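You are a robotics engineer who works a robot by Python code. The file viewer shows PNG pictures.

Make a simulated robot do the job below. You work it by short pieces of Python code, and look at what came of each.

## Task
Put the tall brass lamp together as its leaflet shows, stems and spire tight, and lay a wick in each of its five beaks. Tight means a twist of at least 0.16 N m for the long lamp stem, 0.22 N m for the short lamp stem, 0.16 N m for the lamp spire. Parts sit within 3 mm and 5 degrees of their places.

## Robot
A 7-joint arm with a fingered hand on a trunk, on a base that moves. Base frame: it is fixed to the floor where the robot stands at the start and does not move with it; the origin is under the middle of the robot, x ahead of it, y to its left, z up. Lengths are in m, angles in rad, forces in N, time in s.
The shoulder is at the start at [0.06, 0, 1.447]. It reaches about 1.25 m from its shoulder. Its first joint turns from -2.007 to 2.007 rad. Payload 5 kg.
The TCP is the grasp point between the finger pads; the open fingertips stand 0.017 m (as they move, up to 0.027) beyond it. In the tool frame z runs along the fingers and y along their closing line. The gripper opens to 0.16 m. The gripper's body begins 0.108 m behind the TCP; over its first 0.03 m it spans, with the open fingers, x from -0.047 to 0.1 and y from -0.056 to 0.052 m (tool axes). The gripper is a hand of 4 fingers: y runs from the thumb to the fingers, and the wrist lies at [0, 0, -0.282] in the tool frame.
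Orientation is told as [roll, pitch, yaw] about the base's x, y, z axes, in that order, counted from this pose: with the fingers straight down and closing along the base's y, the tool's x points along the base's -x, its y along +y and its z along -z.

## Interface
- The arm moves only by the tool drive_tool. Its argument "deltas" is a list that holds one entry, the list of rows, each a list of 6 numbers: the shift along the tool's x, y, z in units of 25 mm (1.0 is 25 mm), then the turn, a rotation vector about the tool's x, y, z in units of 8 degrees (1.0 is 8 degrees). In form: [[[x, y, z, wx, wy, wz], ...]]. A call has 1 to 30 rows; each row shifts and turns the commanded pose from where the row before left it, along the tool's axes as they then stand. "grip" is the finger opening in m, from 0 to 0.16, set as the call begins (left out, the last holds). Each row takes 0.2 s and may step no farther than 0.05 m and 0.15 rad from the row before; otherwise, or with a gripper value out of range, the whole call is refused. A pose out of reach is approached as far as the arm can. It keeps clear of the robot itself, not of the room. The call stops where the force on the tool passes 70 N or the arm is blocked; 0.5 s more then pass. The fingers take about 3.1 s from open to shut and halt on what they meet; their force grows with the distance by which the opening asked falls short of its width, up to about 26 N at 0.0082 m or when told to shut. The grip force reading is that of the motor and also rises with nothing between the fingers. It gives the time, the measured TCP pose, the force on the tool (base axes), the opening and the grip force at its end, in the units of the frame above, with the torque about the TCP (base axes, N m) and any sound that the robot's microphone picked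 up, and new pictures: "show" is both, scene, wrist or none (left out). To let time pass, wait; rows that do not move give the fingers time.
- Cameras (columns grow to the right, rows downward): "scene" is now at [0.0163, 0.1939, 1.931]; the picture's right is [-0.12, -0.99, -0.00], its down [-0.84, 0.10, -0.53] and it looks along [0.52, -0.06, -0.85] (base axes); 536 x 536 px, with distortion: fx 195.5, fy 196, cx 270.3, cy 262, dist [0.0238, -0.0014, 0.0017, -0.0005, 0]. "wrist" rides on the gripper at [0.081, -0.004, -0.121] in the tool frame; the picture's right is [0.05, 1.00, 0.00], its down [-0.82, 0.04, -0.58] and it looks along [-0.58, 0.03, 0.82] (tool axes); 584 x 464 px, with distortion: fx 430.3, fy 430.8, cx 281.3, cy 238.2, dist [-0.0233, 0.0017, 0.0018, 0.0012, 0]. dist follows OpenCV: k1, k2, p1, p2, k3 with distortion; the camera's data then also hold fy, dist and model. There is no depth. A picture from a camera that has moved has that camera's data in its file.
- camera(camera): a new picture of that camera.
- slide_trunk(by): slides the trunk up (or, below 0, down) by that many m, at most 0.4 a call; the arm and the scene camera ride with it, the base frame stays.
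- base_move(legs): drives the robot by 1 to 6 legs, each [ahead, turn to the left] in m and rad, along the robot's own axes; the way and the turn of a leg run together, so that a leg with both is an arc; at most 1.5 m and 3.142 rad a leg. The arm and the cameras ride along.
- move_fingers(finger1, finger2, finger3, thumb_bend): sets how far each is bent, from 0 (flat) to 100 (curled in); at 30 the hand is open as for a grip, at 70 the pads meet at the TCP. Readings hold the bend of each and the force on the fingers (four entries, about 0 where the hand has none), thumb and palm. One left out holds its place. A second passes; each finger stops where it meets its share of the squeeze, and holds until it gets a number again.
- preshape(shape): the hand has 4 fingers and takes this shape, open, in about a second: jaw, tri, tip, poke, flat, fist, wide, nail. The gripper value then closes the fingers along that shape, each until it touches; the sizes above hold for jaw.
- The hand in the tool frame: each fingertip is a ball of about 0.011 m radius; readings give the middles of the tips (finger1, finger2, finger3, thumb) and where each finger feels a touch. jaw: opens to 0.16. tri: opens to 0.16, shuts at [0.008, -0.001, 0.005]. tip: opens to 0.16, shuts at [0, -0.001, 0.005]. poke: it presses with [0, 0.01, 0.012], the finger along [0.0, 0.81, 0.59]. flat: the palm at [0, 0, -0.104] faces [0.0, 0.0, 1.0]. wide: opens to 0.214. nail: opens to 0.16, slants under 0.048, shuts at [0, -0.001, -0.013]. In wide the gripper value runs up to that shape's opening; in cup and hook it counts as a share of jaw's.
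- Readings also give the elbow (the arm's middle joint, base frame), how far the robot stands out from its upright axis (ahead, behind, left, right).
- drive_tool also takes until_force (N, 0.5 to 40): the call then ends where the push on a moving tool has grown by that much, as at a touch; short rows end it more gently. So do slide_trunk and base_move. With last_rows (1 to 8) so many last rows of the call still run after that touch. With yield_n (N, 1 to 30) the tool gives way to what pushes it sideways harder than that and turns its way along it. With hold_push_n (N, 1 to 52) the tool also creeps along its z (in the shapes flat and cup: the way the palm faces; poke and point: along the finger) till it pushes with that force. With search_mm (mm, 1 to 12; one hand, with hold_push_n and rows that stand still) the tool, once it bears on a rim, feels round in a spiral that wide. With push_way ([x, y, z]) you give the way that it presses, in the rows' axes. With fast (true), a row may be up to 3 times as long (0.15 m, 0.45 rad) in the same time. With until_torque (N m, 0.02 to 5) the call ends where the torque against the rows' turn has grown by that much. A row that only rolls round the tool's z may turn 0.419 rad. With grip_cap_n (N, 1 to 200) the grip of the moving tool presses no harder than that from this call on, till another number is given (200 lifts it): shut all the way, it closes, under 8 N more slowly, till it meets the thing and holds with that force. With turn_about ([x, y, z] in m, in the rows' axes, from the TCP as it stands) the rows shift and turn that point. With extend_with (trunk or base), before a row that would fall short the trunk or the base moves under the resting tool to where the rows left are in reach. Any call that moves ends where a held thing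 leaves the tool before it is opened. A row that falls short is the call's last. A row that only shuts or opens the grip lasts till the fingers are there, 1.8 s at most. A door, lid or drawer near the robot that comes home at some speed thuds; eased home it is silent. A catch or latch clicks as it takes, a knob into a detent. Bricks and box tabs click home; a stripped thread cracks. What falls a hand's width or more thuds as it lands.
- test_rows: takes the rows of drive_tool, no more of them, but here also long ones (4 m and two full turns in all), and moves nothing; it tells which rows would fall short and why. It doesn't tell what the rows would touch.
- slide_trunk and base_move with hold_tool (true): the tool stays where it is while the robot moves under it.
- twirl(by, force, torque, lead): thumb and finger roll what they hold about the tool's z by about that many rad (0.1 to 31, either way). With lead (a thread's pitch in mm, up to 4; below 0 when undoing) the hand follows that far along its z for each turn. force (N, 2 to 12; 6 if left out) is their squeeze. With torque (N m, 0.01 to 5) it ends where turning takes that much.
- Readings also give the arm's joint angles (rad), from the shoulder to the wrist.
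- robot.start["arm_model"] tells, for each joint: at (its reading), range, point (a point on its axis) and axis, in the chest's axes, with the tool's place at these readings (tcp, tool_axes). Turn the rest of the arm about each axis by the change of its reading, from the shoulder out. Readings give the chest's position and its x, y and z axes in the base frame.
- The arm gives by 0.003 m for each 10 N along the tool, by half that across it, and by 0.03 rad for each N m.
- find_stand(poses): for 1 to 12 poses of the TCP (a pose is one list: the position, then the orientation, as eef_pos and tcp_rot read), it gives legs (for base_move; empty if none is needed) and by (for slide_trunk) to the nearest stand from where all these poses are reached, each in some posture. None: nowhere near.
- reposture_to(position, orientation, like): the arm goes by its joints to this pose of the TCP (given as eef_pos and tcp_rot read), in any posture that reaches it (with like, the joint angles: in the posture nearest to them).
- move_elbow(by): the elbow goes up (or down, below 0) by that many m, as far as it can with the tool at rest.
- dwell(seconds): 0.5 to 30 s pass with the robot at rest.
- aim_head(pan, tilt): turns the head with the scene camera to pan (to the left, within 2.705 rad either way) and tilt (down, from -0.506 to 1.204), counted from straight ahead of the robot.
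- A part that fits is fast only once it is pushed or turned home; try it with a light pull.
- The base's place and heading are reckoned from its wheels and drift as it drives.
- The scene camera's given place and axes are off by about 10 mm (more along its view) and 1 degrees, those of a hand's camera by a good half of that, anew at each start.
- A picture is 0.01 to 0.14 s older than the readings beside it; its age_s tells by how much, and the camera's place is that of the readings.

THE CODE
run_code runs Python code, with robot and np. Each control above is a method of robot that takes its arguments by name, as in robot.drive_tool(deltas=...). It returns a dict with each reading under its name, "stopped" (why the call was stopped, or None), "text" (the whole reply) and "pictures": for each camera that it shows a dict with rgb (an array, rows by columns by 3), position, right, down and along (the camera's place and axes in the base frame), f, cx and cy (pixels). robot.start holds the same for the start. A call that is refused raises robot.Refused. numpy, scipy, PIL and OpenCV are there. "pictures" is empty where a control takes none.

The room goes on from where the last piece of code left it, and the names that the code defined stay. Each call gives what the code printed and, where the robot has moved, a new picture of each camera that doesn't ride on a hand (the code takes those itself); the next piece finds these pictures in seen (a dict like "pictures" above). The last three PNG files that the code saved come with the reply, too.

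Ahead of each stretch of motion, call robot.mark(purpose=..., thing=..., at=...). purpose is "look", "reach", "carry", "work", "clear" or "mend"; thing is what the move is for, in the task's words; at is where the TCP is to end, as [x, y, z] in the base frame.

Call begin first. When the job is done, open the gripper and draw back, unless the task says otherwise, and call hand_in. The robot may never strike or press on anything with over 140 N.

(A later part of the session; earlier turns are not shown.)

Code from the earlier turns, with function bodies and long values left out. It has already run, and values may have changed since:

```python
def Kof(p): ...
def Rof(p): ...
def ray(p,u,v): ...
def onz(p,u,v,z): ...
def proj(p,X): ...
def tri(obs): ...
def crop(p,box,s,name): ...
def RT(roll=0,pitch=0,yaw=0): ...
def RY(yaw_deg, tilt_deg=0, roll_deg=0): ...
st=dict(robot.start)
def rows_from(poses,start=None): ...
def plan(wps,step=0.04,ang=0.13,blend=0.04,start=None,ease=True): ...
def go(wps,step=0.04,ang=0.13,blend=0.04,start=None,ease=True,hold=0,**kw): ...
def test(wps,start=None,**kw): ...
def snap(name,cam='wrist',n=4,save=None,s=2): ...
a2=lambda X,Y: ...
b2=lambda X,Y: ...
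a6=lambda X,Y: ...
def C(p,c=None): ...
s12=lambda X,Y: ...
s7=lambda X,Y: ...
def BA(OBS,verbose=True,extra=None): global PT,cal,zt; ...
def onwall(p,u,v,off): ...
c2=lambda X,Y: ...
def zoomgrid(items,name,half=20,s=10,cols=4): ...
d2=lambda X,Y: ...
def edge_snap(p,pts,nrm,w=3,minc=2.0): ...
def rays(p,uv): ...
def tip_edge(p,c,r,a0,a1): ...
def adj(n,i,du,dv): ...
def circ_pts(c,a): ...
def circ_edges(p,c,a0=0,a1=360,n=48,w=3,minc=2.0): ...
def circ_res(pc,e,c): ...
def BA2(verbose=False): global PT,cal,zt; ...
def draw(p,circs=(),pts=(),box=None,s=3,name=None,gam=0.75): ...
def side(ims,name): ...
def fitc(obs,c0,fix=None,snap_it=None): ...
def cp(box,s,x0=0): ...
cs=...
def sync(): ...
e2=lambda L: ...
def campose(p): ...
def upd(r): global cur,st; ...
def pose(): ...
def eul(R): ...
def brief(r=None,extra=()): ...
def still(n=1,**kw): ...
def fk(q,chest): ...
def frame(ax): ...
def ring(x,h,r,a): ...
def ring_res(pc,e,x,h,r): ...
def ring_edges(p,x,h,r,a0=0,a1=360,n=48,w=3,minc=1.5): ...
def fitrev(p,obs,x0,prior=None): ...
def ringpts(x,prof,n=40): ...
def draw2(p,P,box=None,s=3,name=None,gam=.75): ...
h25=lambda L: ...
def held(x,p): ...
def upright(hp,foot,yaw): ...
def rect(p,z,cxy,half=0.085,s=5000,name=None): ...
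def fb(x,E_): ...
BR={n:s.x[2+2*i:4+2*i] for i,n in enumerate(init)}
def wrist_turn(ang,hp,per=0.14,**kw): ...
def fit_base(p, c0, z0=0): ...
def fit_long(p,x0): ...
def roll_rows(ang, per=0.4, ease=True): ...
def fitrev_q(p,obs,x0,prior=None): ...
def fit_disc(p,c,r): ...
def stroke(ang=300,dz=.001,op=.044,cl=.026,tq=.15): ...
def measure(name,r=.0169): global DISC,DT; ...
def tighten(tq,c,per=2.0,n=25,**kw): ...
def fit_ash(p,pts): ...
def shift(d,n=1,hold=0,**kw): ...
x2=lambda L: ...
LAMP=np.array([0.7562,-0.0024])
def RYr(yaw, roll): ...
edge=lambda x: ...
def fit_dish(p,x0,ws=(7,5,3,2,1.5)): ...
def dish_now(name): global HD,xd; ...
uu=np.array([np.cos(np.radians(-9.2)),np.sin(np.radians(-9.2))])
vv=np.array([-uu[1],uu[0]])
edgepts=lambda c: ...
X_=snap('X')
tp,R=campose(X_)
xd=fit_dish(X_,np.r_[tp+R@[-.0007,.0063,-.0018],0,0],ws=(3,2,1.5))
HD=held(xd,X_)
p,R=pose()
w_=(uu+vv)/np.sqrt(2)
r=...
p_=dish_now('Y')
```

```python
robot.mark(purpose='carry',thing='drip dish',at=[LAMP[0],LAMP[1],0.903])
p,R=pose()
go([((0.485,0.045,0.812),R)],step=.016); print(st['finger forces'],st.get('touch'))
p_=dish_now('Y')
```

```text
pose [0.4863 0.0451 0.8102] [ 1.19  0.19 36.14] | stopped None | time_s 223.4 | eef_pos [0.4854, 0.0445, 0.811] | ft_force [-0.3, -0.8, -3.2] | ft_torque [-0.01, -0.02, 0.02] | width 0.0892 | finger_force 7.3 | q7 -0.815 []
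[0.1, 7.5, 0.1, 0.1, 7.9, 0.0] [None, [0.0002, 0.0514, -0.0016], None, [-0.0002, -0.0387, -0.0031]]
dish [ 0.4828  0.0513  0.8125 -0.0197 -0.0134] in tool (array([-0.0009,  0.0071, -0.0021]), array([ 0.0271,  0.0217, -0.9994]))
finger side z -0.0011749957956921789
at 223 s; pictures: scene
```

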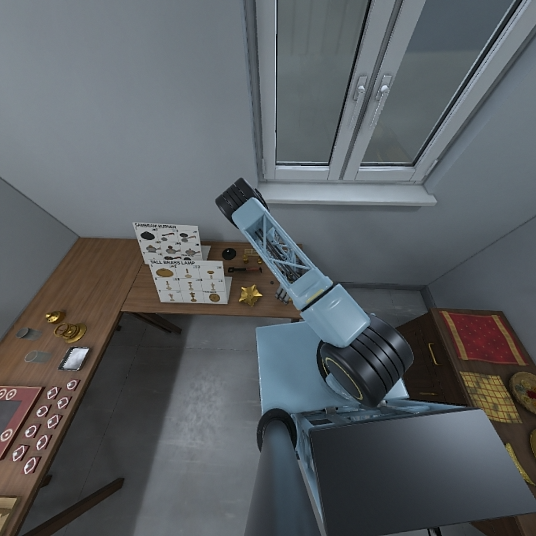

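```python
go([upright(HD,(0.66,0.018,0.935),36),upright(HD,(LAMP[0],LAMP[1],0.934),36)],step=.018,blend=.04); print(st['finger forces'],st.get('touch'))
W=dish_now('W'); print('base',fit_base(W,LAMP,-.002))
draw2(W,np.vstack([ringpts(xd,[(0,.0457)]),circ_pts([*LAMP,BR['rim'][0]-.002,BR['rim'][1]],np.linspace(0,6.28,120)),circ_pts([*LAMP,.9065,.003],np.linspace(0,6.28,20))]),s=2.5,name='a.png');
```

```text
pose [ 0.7594 -0.0105  0.9345] [ 1.14  1.07 36.04] | stopped None | time_s 227.8 | eef_pos [0.7589, -0.0101, 0.9342] | ft_force [0.1, -0.1, -2.3] | ft_torque [0.02, -0.01, 0.03] | width 0.089 | finger_force 7.8 | q7 0.18 []
[0.1, 7.3, 0.0, 0.0, 7.7, 0.0] [None, [0.0002, 0.0517, -0.0009], None, [-0.0005, -0.0391, -0.0032]]
dish [ 0.756  -0.0041  0.9368 -0.0082 -0.0071] in tool (array([-0.001 ,  0.0072, -0.0021]), array([ 0.0296,  0.0189, -0.9994]))
finger side z -0.0012788066110711546
base [ 0.7577 -0.003  -0.0017]
at 228 s; pictures: scene, a.png
```

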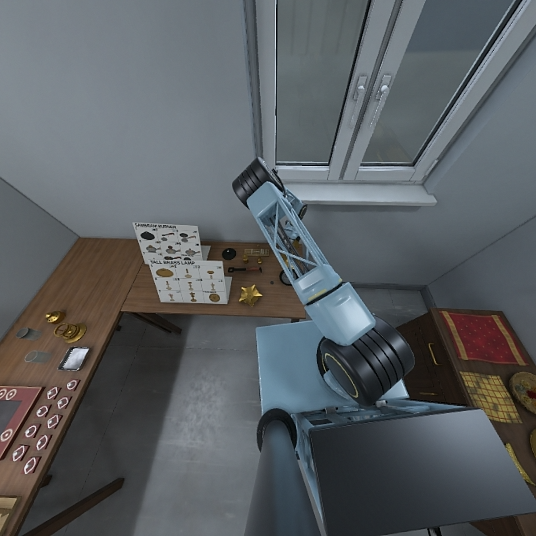

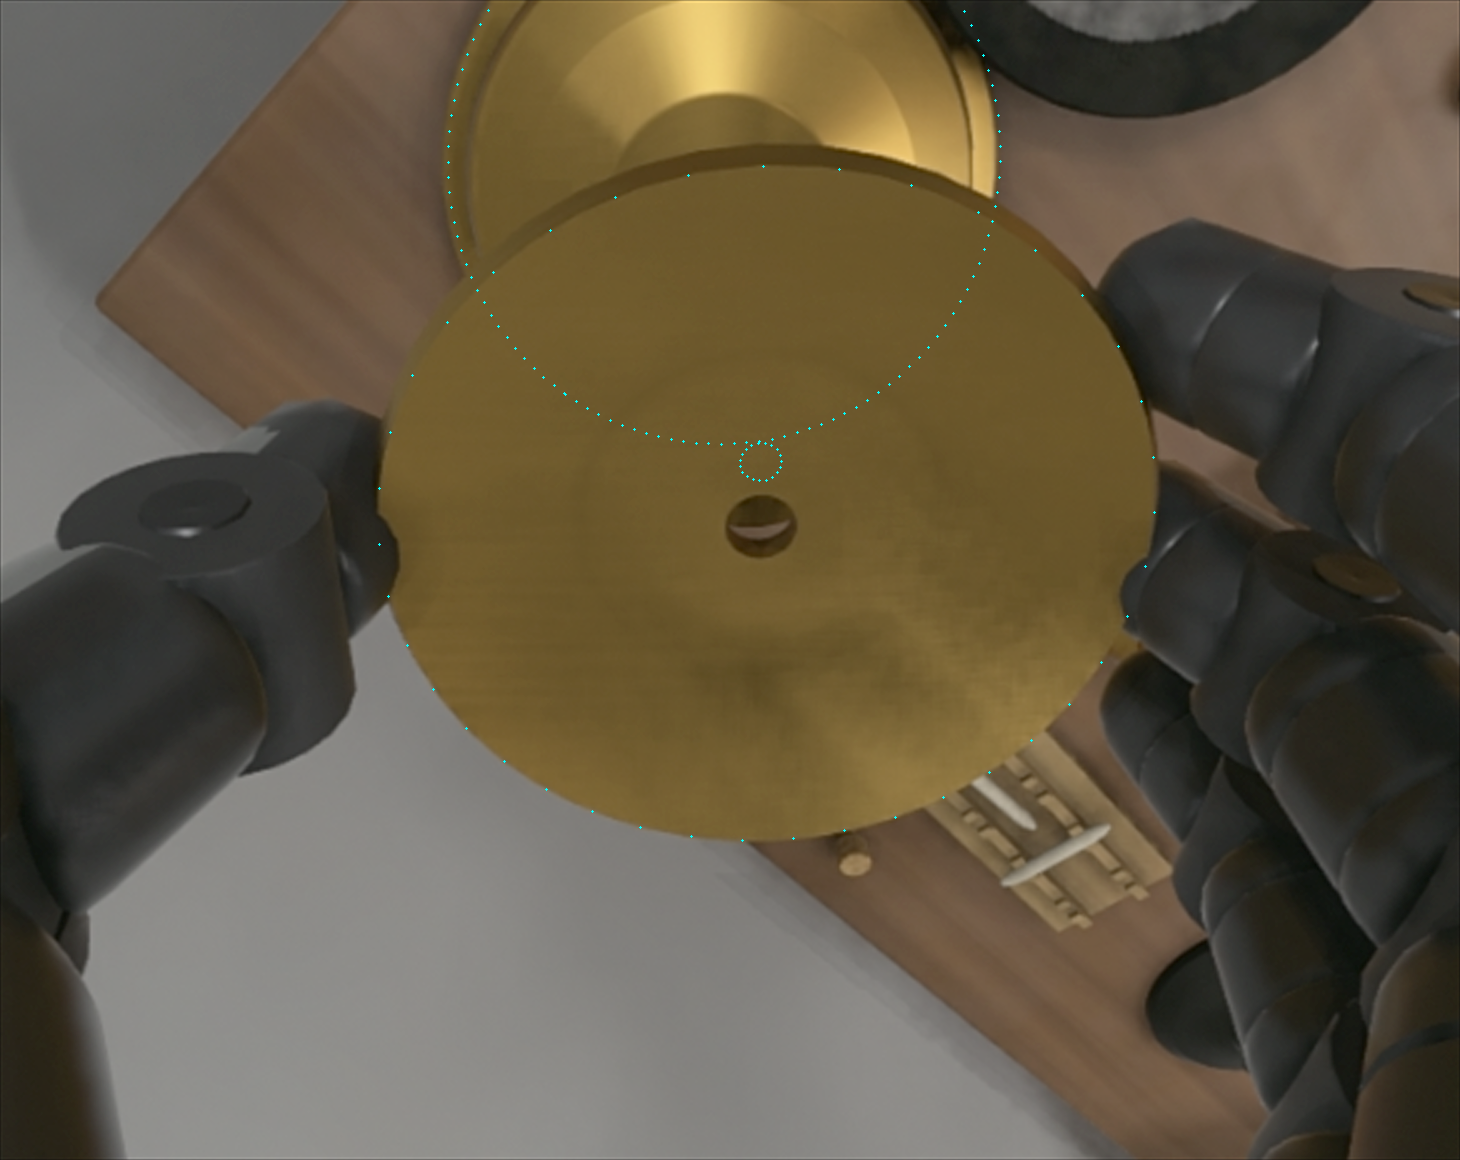

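```python
pe=onz(C(W),*h25([(762,527)])[0],.8935); tp,R=campose(W); fwd=-R[:,0]; print('disc centre from its far edge',pe-.0169*fwd)
cc_,e=fitc([(W,circ_edges(W,[.7575,-.003,*BR['cone']],165,265,w=3))],[.7575,-.003,*BR['cone']],{2:BR['cone'][0],3:BR['cone'][1]}); print('cone',cc_,e)
hole=onz(C(W),*h25([(761,526)])[0],xd[2]-.0085); print('hole',hole)
draw(W,[[*cc_],[.7575,-.003,.8935,.0169],[*xd[:2],xd[2]-.0085,.0046]],box=(230,20,380,240),s=6,name='a.png');
```

```text
disc centre from its far edge [0.7557 0.0004 0.8938]
cone [ 0.7579 -0.0026  0.7713  0.0294] 0.13570185253008096
hole [ 0.7554 -0.0048  0.9283]
at 228 s; pictures: a.png
```

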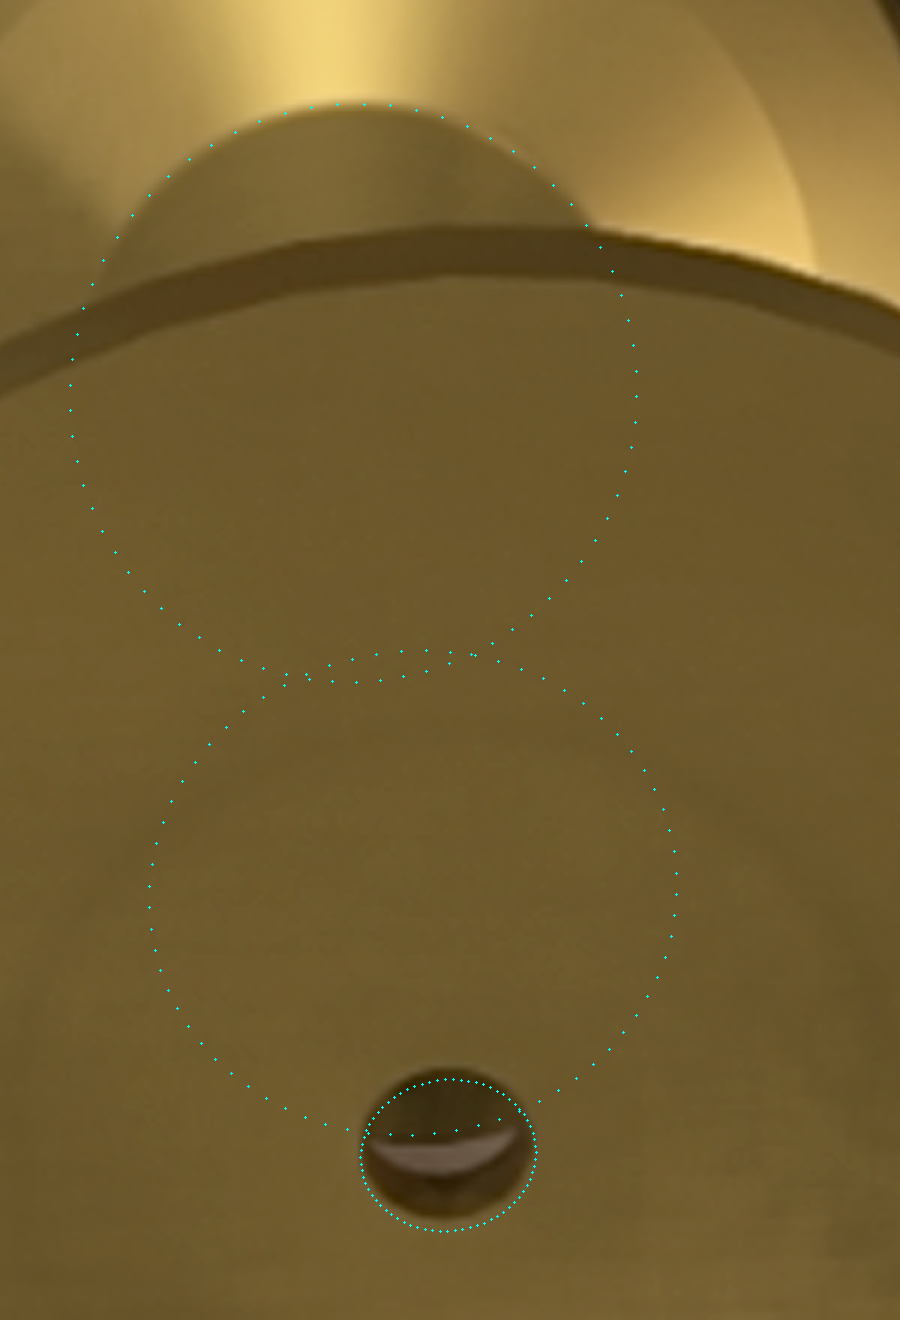

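```python
r=shift([.002,.0016,-.0145],n=4,until_force=2)
W=dish_now('W')
cc_,e=fitc([(W,circ_edges(W,[.7578,-.0026,*BR['cone']],165,265,w=3))],[.7575,-.003,*BR['cone']],{2:BR['cone'][0],3:BR['cone'][1]}); print('cone',cc_,e,'offset',cc_[:2]-xd[:2])
draw(W,[[*cc_[:2],.9065,.0028],[*xd[:2],xd[2]-.0098,.0046]],box=(275,180,335,240),s=14,name='a.png',gam=.55);
```

```text
pose [ 0.76   -0.0096  0.9195] [ 1.09  1.13 36.  ] | stopped None | time_s 229.0 | eef_pos [0.7594, -0.0081, 0.9188] | ft_force [0.0, 0.0, -2.1] | ft_torque [-0.01, 0.0, 0.0] | width 0.089 | finger_force 7.6 | finger forces [0.1, 7.4, 0.1, 0.1, 7.7, 0.1] | mean force None | q7 0.178 []
dish [ 0.7566 -0.0032  0.9218 -0.0084 -0.0057] in tool (array([-0.001 ,  0.0072, -0.0021]), array([ 0.0298,  0.0192, -0.9994]))
finger side z -0.0012657758761540343
cone [ 0.7577 -0.0038  0.7713  0.0294] 0.1346948782741564 offset [ 0.001  -0.0005]
at 229 s; pictures: scene, a.png
```

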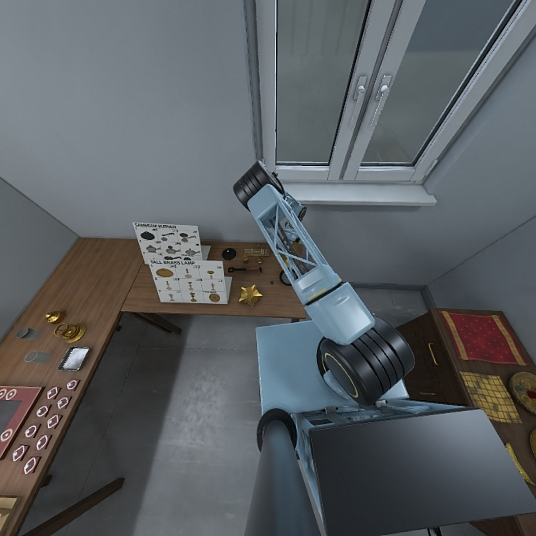

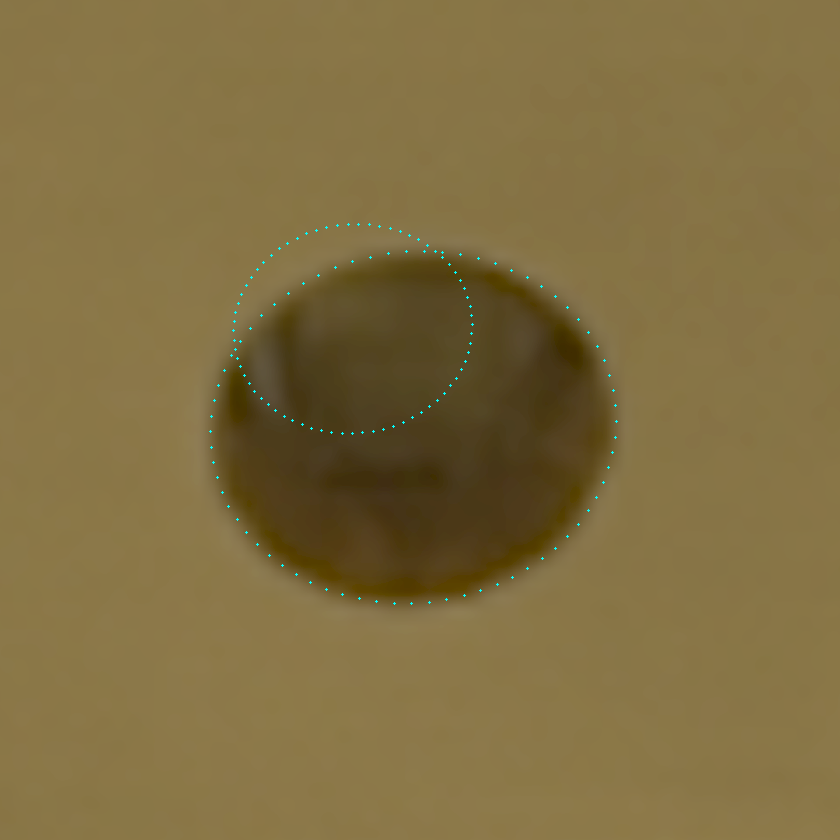

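```python
r=shift([.0004,.0002,-.019],n=8,until_force=3)
W=dish_now('W'); draw(W,box=(115,50,475,345),s=3.5,name='a.png');
```

```text
pose [ 0.7617 -0.0089  0.9016] [ 1.07  1.07 36.07] | stopped stopped in row 8: the force on the tool changed by as much as was asked; the commanded pose now lies on the row's line, as far along as the tool got | time_s 231.5 | eef_pos [0.7608, -0.0084, 0.901] | ft_force [-0.8, 0.9, -1.6] | ft_torque [-0.07, -0.02, 0.03] | width 0.0918 | finger_force 1.3 | finger forces [0.0, 1.9, 0.1, 0.1, 0.8, 0.0] | mean force None | q7 0.18 []
dish [ 0.7577 -0.0031  0.9054  0.0059  0.0197] in tool (array([-0.0001,  0.0071, -0.0036]), array([ 0.0023,  0.0312, -0.9995]))
finger side z -0.0022335520789697914
at 231 s; pictures: scene, a.png
```

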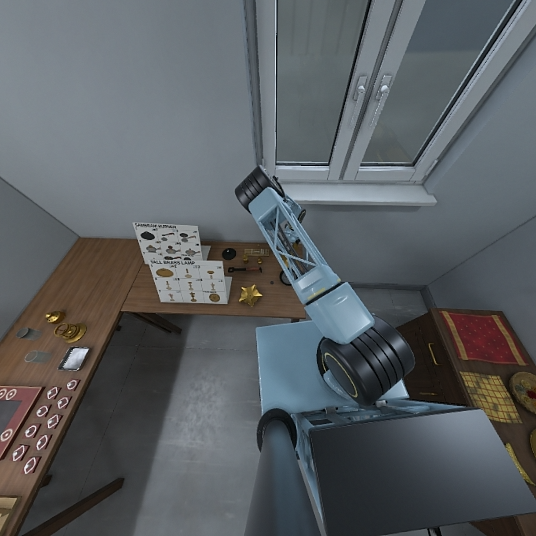

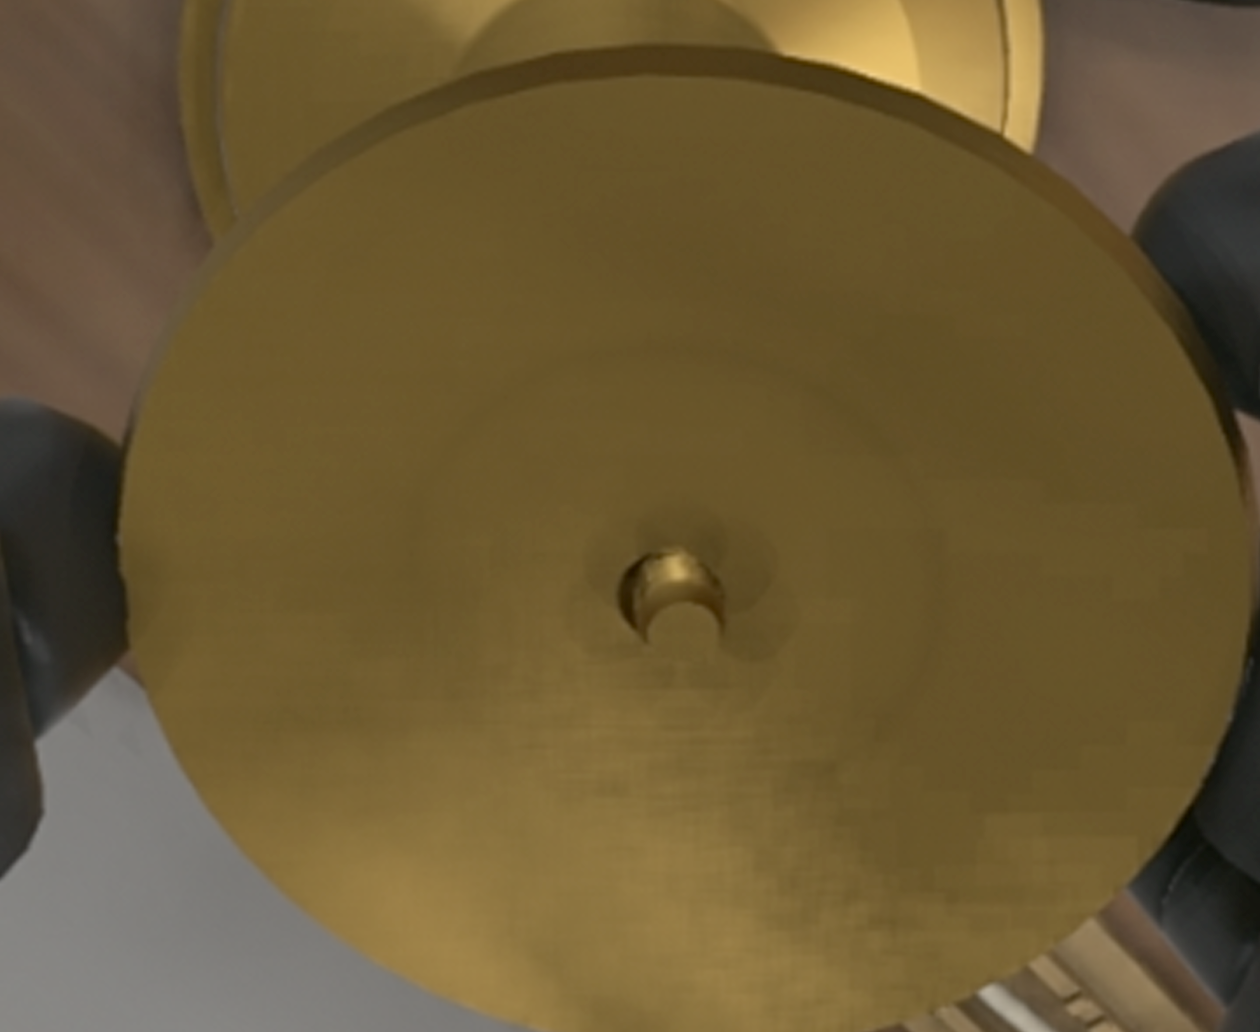

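```python
robot.mark(purpose='clear',thing='drip dish',at=[0.757,0.0,0.945])
r=upd(robot.preshape(shape='tip')); brief()
W=snap('W'); tp,R=campose(W); DISH=fit_dish(W,xd,ws=(3,2,1.5))
SX,SY=cs[:2]
robot.mark(purpose='reach',thing='short lamp stem',at=[SX,SY,0.80])
p,R=pose()
go([(p+[-.003,.005,.045],RY(40)),((SX-.005,SY-.06,0.935),RY(90)),((SX,SY,0.865),RY(100))],grip=0.064,step=.035,blend=.03)
Z=snap('Z'); ds=fit_disc(Z,cs[:3],.0169); print(ds)
draw(Z,[[*ds,.0169]],s=2,name='a.png'); draw(W,[[*DISH[:3],.0457]],s=2,name='b.png');
```

```text
pose [ 0.7618 -0.0089  0.9014] [ 1.13  1.06 36.06] | stopped None | time_s 232.4 | eef_pos [0.761, -0.0084, 0.9009] | ft_force [-0.5, 0.4, 0.2] | ft_torque [-0.01, 0.02, 0.02] | width 0.1588 | finger_force 0.1 | q7 0.18 []
dish [ 0.7571 -0.0031  0.9055 -0.0319  0.0268] in tool (array([ 0.0005,  0.0076, -0.0039]), array([ 0.0286,  0.0601, -0.9978]))
pose [0.7883 0.3016 0.865 ] [ 0.28  0.22 99.99] | stopped None | time_s 235.5 | eef_pos [0.786, 0.3022, 0.8638] | ft_force [0.6, 0.2, 0.4] | ft_torque [-0.01, 0.0, 0.01] | width 0.0644 | finger_force 0.1 | q7 -0.262 []
[0.7906 0.3034 0.81  ]
at 235 s; pictures: scene, a.png, b.png
```

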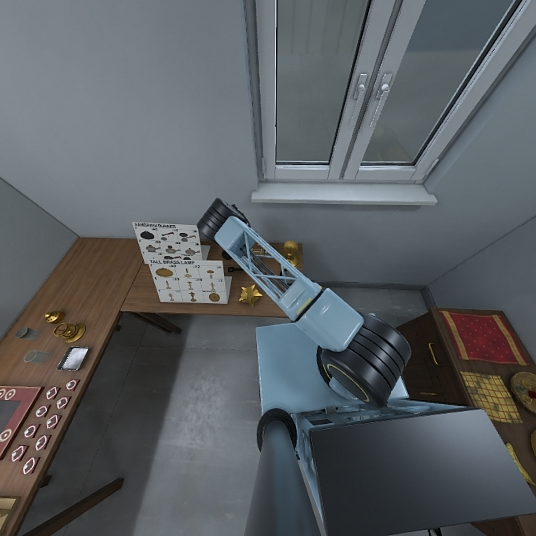

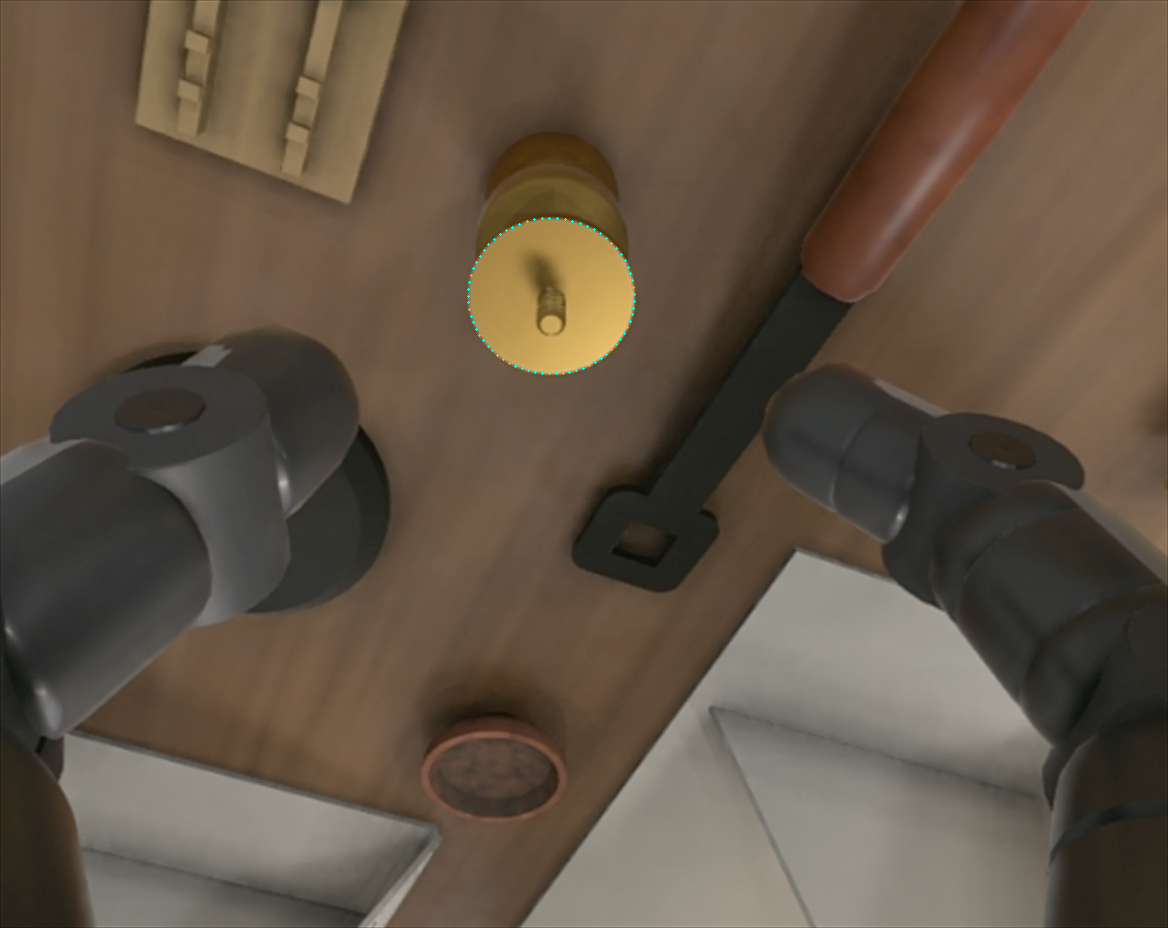

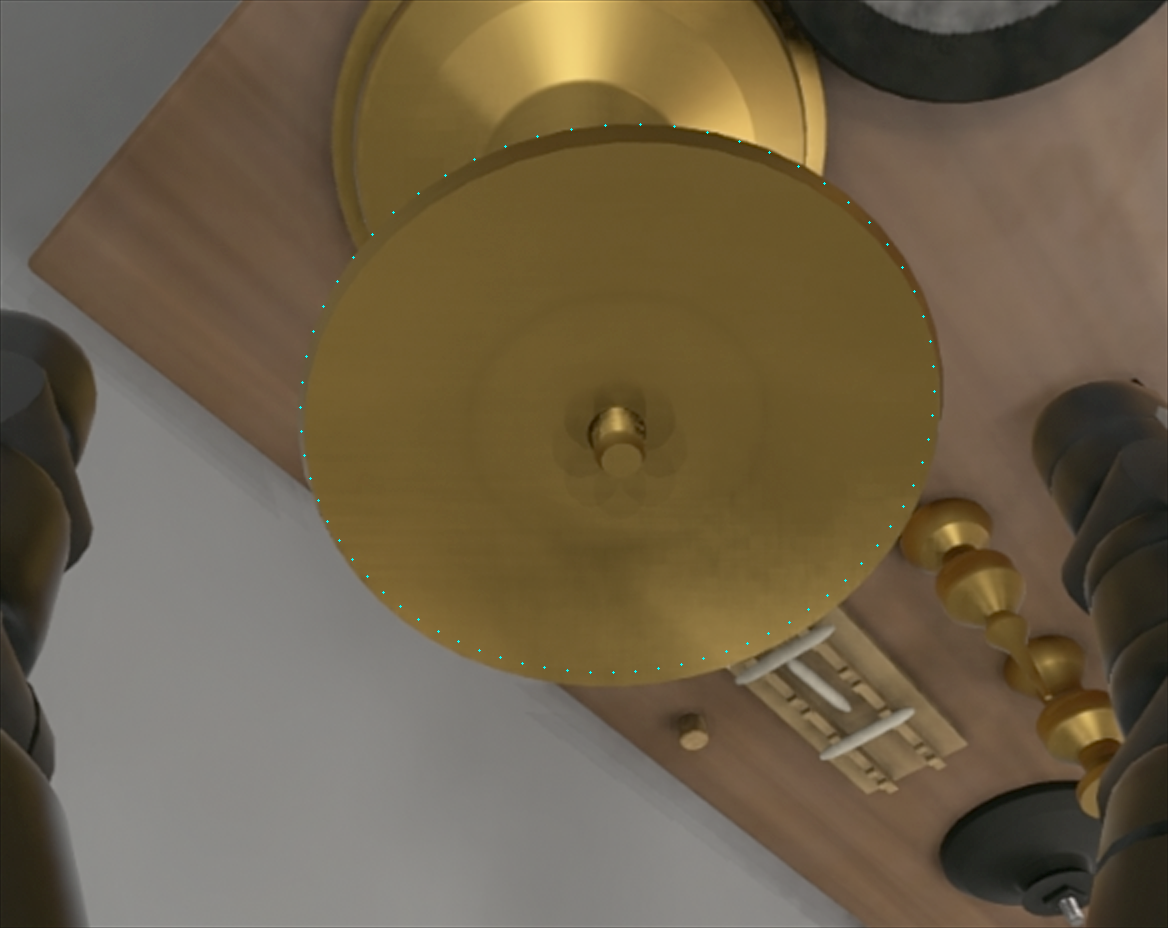

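```python
import inspect
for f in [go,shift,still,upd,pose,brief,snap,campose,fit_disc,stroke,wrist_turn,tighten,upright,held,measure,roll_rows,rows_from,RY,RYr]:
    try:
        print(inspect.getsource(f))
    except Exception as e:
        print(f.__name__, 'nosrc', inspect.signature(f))
p=snap('w_ss0','wrist')
print(st.keys())
brief()
```

```text
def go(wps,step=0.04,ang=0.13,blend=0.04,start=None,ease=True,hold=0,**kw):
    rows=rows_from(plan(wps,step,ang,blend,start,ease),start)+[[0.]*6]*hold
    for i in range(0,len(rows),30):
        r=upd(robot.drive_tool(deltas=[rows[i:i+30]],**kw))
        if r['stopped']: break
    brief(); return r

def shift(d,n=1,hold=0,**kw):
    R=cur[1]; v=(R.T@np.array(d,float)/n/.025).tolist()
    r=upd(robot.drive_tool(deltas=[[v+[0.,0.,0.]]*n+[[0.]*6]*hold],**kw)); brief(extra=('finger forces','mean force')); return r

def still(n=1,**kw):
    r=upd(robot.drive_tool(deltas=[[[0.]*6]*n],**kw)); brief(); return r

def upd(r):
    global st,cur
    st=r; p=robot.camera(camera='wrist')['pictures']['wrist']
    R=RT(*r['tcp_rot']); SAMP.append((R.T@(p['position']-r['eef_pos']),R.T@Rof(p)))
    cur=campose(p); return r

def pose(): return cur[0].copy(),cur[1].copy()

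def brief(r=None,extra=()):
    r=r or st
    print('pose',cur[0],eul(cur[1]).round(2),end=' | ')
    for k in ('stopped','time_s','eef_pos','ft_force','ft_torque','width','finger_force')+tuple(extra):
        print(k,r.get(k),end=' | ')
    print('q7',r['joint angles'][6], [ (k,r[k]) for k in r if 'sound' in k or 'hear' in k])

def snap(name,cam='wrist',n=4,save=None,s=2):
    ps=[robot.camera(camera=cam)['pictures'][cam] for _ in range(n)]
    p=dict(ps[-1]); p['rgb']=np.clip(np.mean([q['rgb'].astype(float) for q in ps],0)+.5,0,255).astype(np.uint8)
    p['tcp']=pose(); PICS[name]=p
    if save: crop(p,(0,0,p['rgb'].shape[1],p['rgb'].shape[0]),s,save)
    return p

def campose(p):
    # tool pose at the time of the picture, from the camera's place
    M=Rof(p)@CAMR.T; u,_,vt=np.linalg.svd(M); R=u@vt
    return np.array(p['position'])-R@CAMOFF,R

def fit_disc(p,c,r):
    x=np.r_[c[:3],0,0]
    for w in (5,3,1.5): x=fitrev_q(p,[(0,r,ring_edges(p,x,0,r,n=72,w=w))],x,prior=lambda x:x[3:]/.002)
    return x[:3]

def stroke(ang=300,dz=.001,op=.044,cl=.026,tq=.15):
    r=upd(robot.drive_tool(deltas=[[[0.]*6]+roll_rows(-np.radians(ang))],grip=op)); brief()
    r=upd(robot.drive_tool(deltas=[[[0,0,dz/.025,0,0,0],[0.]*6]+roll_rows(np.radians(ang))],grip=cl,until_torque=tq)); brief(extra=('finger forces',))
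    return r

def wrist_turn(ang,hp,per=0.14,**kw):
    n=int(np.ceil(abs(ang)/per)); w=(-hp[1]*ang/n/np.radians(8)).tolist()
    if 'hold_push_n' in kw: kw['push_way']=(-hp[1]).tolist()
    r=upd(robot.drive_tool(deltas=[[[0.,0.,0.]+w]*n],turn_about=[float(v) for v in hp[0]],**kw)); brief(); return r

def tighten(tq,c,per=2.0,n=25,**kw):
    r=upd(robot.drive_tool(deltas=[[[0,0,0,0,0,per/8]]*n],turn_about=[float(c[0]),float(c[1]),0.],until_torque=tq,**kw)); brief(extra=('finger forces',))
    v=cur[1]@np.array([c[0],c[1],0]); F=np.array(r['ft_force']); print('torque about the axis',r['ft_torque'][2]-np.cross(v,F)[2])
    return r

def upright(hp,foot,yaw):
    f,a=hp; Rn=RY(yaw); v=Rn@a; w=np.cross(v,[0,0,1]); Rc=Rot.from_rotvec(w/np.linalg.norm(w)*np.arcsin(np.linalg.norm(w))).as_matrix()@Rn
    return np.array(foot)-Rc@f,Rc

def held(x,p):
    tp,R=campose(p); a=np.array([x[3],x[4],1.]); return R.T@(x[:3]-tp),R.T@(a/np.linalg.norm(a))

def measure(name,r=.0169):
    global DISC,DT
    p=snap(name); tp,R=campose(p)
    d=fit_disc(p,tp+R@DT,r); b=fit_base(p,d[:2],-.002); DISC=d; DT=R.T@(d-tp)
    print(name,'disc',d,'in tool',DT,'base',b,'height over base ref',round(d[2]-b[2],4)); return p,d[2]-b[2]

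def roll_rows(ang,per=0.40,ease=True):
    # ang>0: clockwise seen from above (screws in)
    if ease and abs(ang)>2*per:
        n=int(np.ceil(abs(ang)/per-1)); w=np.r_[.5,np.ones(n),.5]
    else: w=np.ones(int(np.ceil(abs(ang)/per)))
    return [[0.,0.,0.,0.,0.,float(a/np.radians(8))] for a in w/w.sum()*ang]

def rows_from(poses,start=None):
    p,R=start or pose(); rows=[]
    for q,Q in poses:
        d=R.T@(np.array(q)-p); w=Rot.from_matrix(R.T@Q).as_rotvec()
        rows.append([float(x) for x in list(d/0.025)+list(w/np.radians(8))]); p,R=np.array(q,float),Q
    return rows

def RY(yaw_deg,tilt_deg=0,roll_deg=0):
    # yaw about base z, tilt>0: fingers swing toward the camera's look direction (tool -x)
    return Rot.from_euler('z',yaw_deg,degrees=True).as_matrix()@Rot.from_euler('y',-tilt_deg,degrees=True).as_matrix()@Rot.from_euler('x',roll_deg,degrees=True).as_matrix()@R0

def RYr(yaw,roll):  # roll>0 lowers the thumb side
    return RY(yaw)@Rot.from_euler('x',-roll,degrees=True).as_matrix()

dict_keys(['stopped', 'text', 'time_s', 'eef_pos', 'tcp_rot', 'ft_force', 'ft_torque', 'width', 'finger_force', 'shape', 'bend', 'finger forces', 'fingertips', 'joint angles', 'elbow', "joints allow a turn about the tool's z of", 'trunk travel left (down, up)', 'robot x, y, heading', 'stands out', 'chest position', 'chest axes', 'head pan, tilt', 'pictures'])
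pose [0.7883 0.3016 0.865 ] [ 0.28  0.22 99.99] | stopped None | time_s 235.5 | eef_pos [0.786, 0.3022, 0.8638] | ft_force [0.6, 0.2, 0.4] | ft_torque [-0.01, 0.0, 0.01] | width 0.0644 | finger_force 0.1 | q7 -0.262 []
at 235 s; pictures: none, as the robot has not moved
```

```python
p=snap('w_ss0','wrist',save='a.png')
d=fit_disc(p,ds,.0169); print(d, ds, st['fingertips'])
print(PT if 'PT' in globals() else None)
q=snap('s_ss0','scene',save='b.png')
```

```text
[0.7906 0.3034 0.81  ] [0.7906 0.3034 0.81  ] [[0.03, 0.1249, -0.0144], [0.0004, 0.0418, 0.0061], [-0.0301, 0.1255, -0.0146], [0.0001, -0.0453, 0.0038]]
{'hole': array([0.5261, 0.2877, 0.7432]), 't1': array([0.583 , 0.3371, 0.7577]), 't2': array([0.4938, 0.3565, 0.7579]), 't3': array([0.5924, 0.2523, 0.7614]), 't4': array([0.5064, 0.2066, 0.7775]), 't5': array([0.4503, 0.2802, 0.7561]), 'standcorner': array([0.68  , 0.3998, 0.7414]), 'corner': array([ 0.8959, -0.1258,  0.7365]), 'bstud': array([0.87  , 0.4192, 0.7855]), 'drip': array([0.4685, 0.0909, 0.7487]), 'coal': array([0.5803, 0.1164, 0.7434]), 'resin': array([0.9147, 0.2016, 0.7527]), 'lTL': array([0.701 , 0.8188, 1.0044]), 'lTR': array([0.6429, 0.4088, 1.0012]), 'lBR': array([0.4945, 0.4312, 0.7392]), 'lBL': array([0.5601, 0.8492, 0.7391]), 'l2TR': array([0.9194, 0.5642, 1.0055]), 'rackNR': array([0.8131, 0.1355, 0.7474]), 'rackFR': array([0.8666, 0.1267, 0.7483]), 'longtop': array([0.6761, 0.1299, 0.8443]), 'longstud': array([0.6763, 0.1299, 0.8577]), 'ashhole': array([0.6231, 0.0207, 0.7418]), 'spiretip': array([0.7705, 0.2031, 0.8285]), 'rackNL': array([0.8407, 0.3108, 0.7491])}
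at 235 s; pictures: a.png, b.png
```

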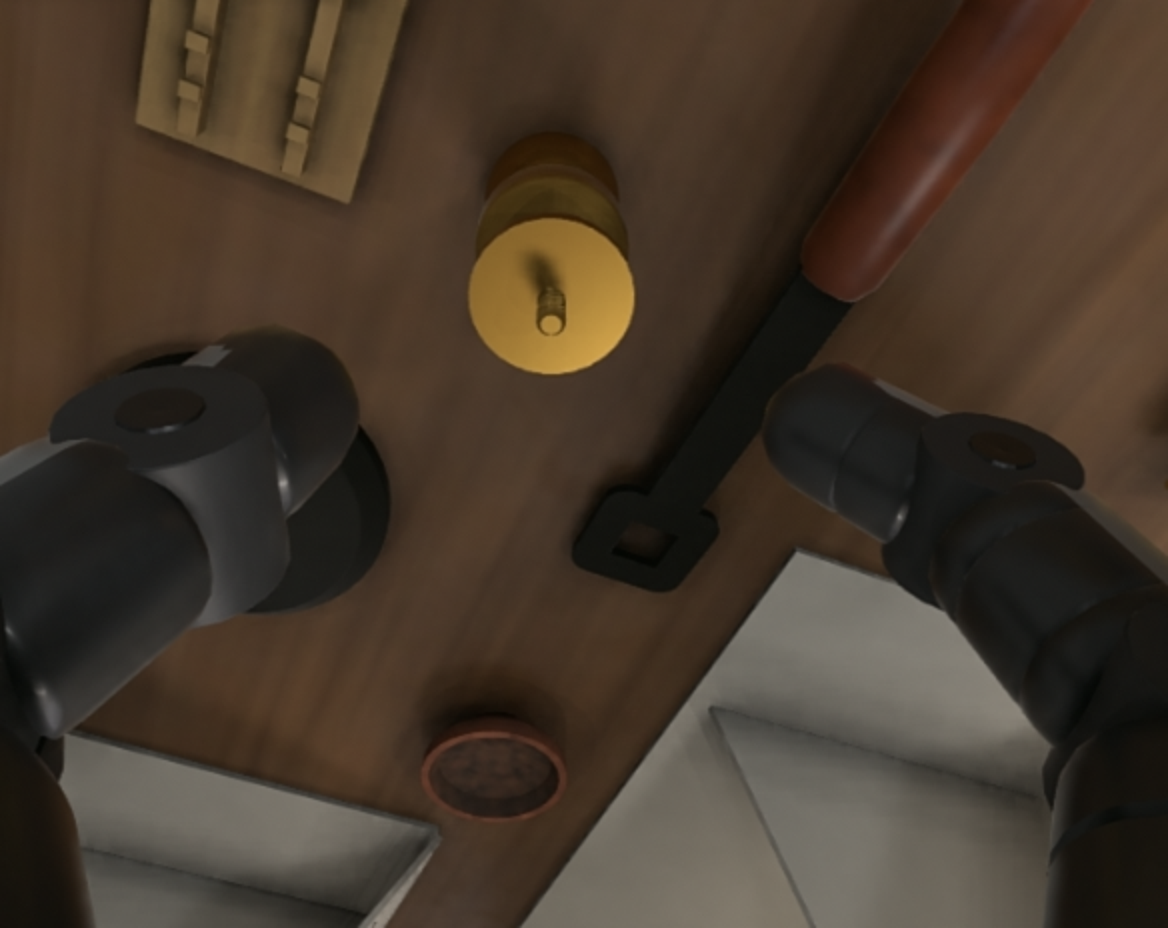

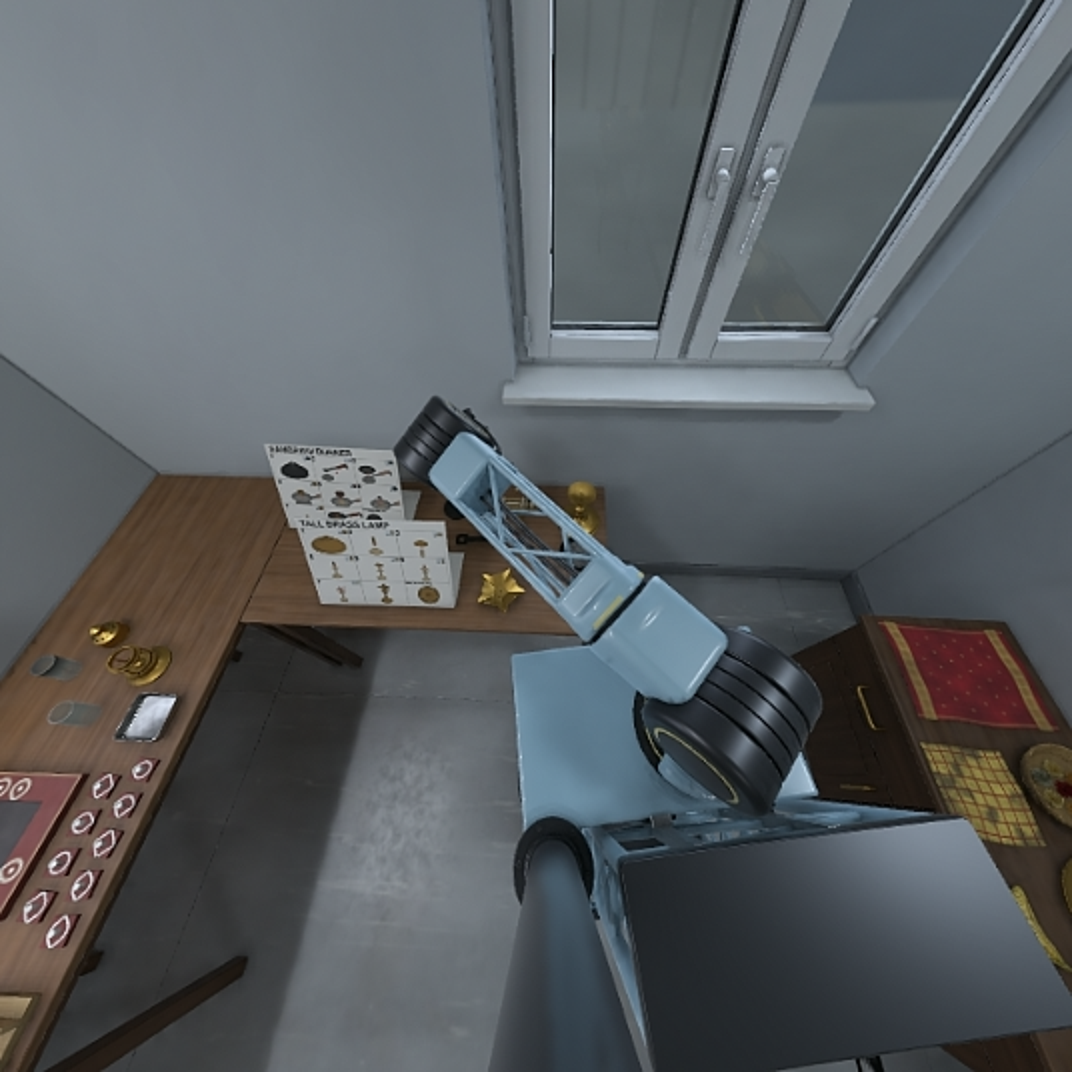

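```python
robot.mark(purpose='reach',thing='short lamp stem',at=[0.7904,0.3043,0.800])
r=go([([0.7904,0.3043,0.8005],RY(100))],step=.018,hold=1,until_force=8,grip=0.056)
p=snap('w_ss1','wrist',save='a.png')
d=fit_disc(p,ds,.0169); tp,R=campose(p); print(d,R.T@(d-tp),st['fingertips'])
```

```text
pose [0.7902 0.3028 0.7991] [ 0.5   0.14 99.84] | stopped None | time_s 238.5 | eef_pos [0.7895, 0.3046, 0.7998] | ft_force [-0.3, -0.3, 0.2] | ft_torque [-0.03, 0.05, -0.01] | width 0.056 | finger_force 0.1 | q7 -0.236 []
[0.7899 0.3024 0.8085] [ 0.0003  0.0004 -0.0093] [[0.0295, 0.1221, -0.0119], [-0.0001, 0.0377, 0.0064], [-0.0302, 0.1231, -0.0148], [-0.0001, -0.0404, 0.0037]]
at 239 s; pictures: scene, a.png
```

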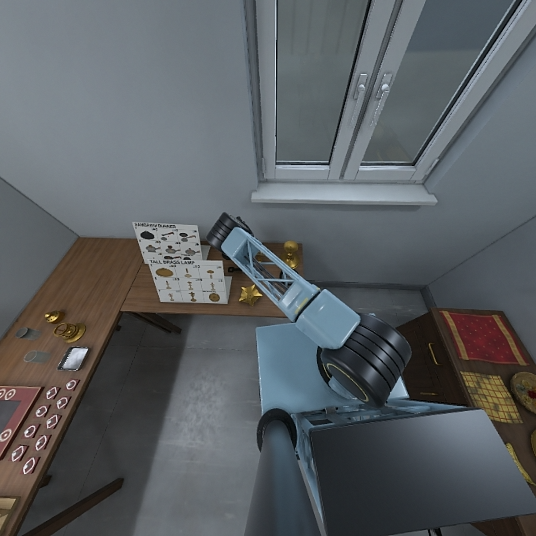

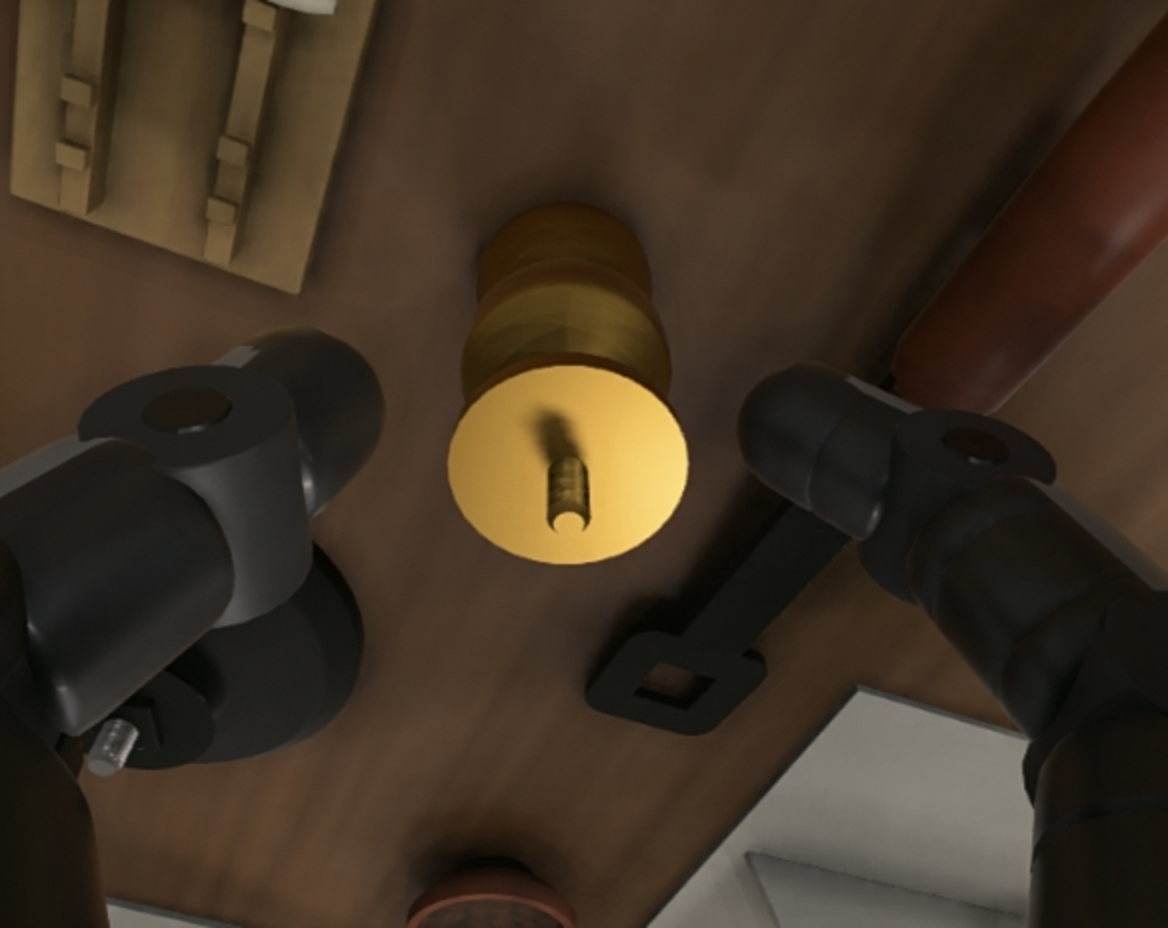

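```python
r=upd(robot.drive_tool(deltas=[[[.001/.025,.0012/.025,0,0,0,0]]+[[0.]*6]*6],grip=0.0,grip_cap_n=15)); brief(extra=('finger forces','fingertips'))
p=snap('w_ss2','wrist',save='a.png')
d=fit_disc(p,ds,.0169); tp,R=campose(p); print(d,R.T@(d-tp))
```

```text
pose [0.7876 0.3032 0.798 ] [ 0.45  0.2  99.71] | stopped None | time_s 240.4 | eef_pos [0.7859, 0.3051, 0.8] | ft_force [-0.8, -0.4, 0.2] | ft_torque [-0.01, 0.09, -0.04] | width 0.0218 | finger_force 14.3 | finger forces [0.0, 4.2, 0.0, 0.0, 3.5, 0.1] | fingertips [[0.0305, 0.1239, -0.0139], [0.0, 0.0175, 0.0065], [-0.0293, 0.1211, -0.0113], [-0.0001, -0.0248, 0.0043]] | q7 -0.239 []
[0.7891 0.3032 0.8075] [ 0.0002 -0.0015 -0.0095]
at 240 s; pictures: scene, a.png
```

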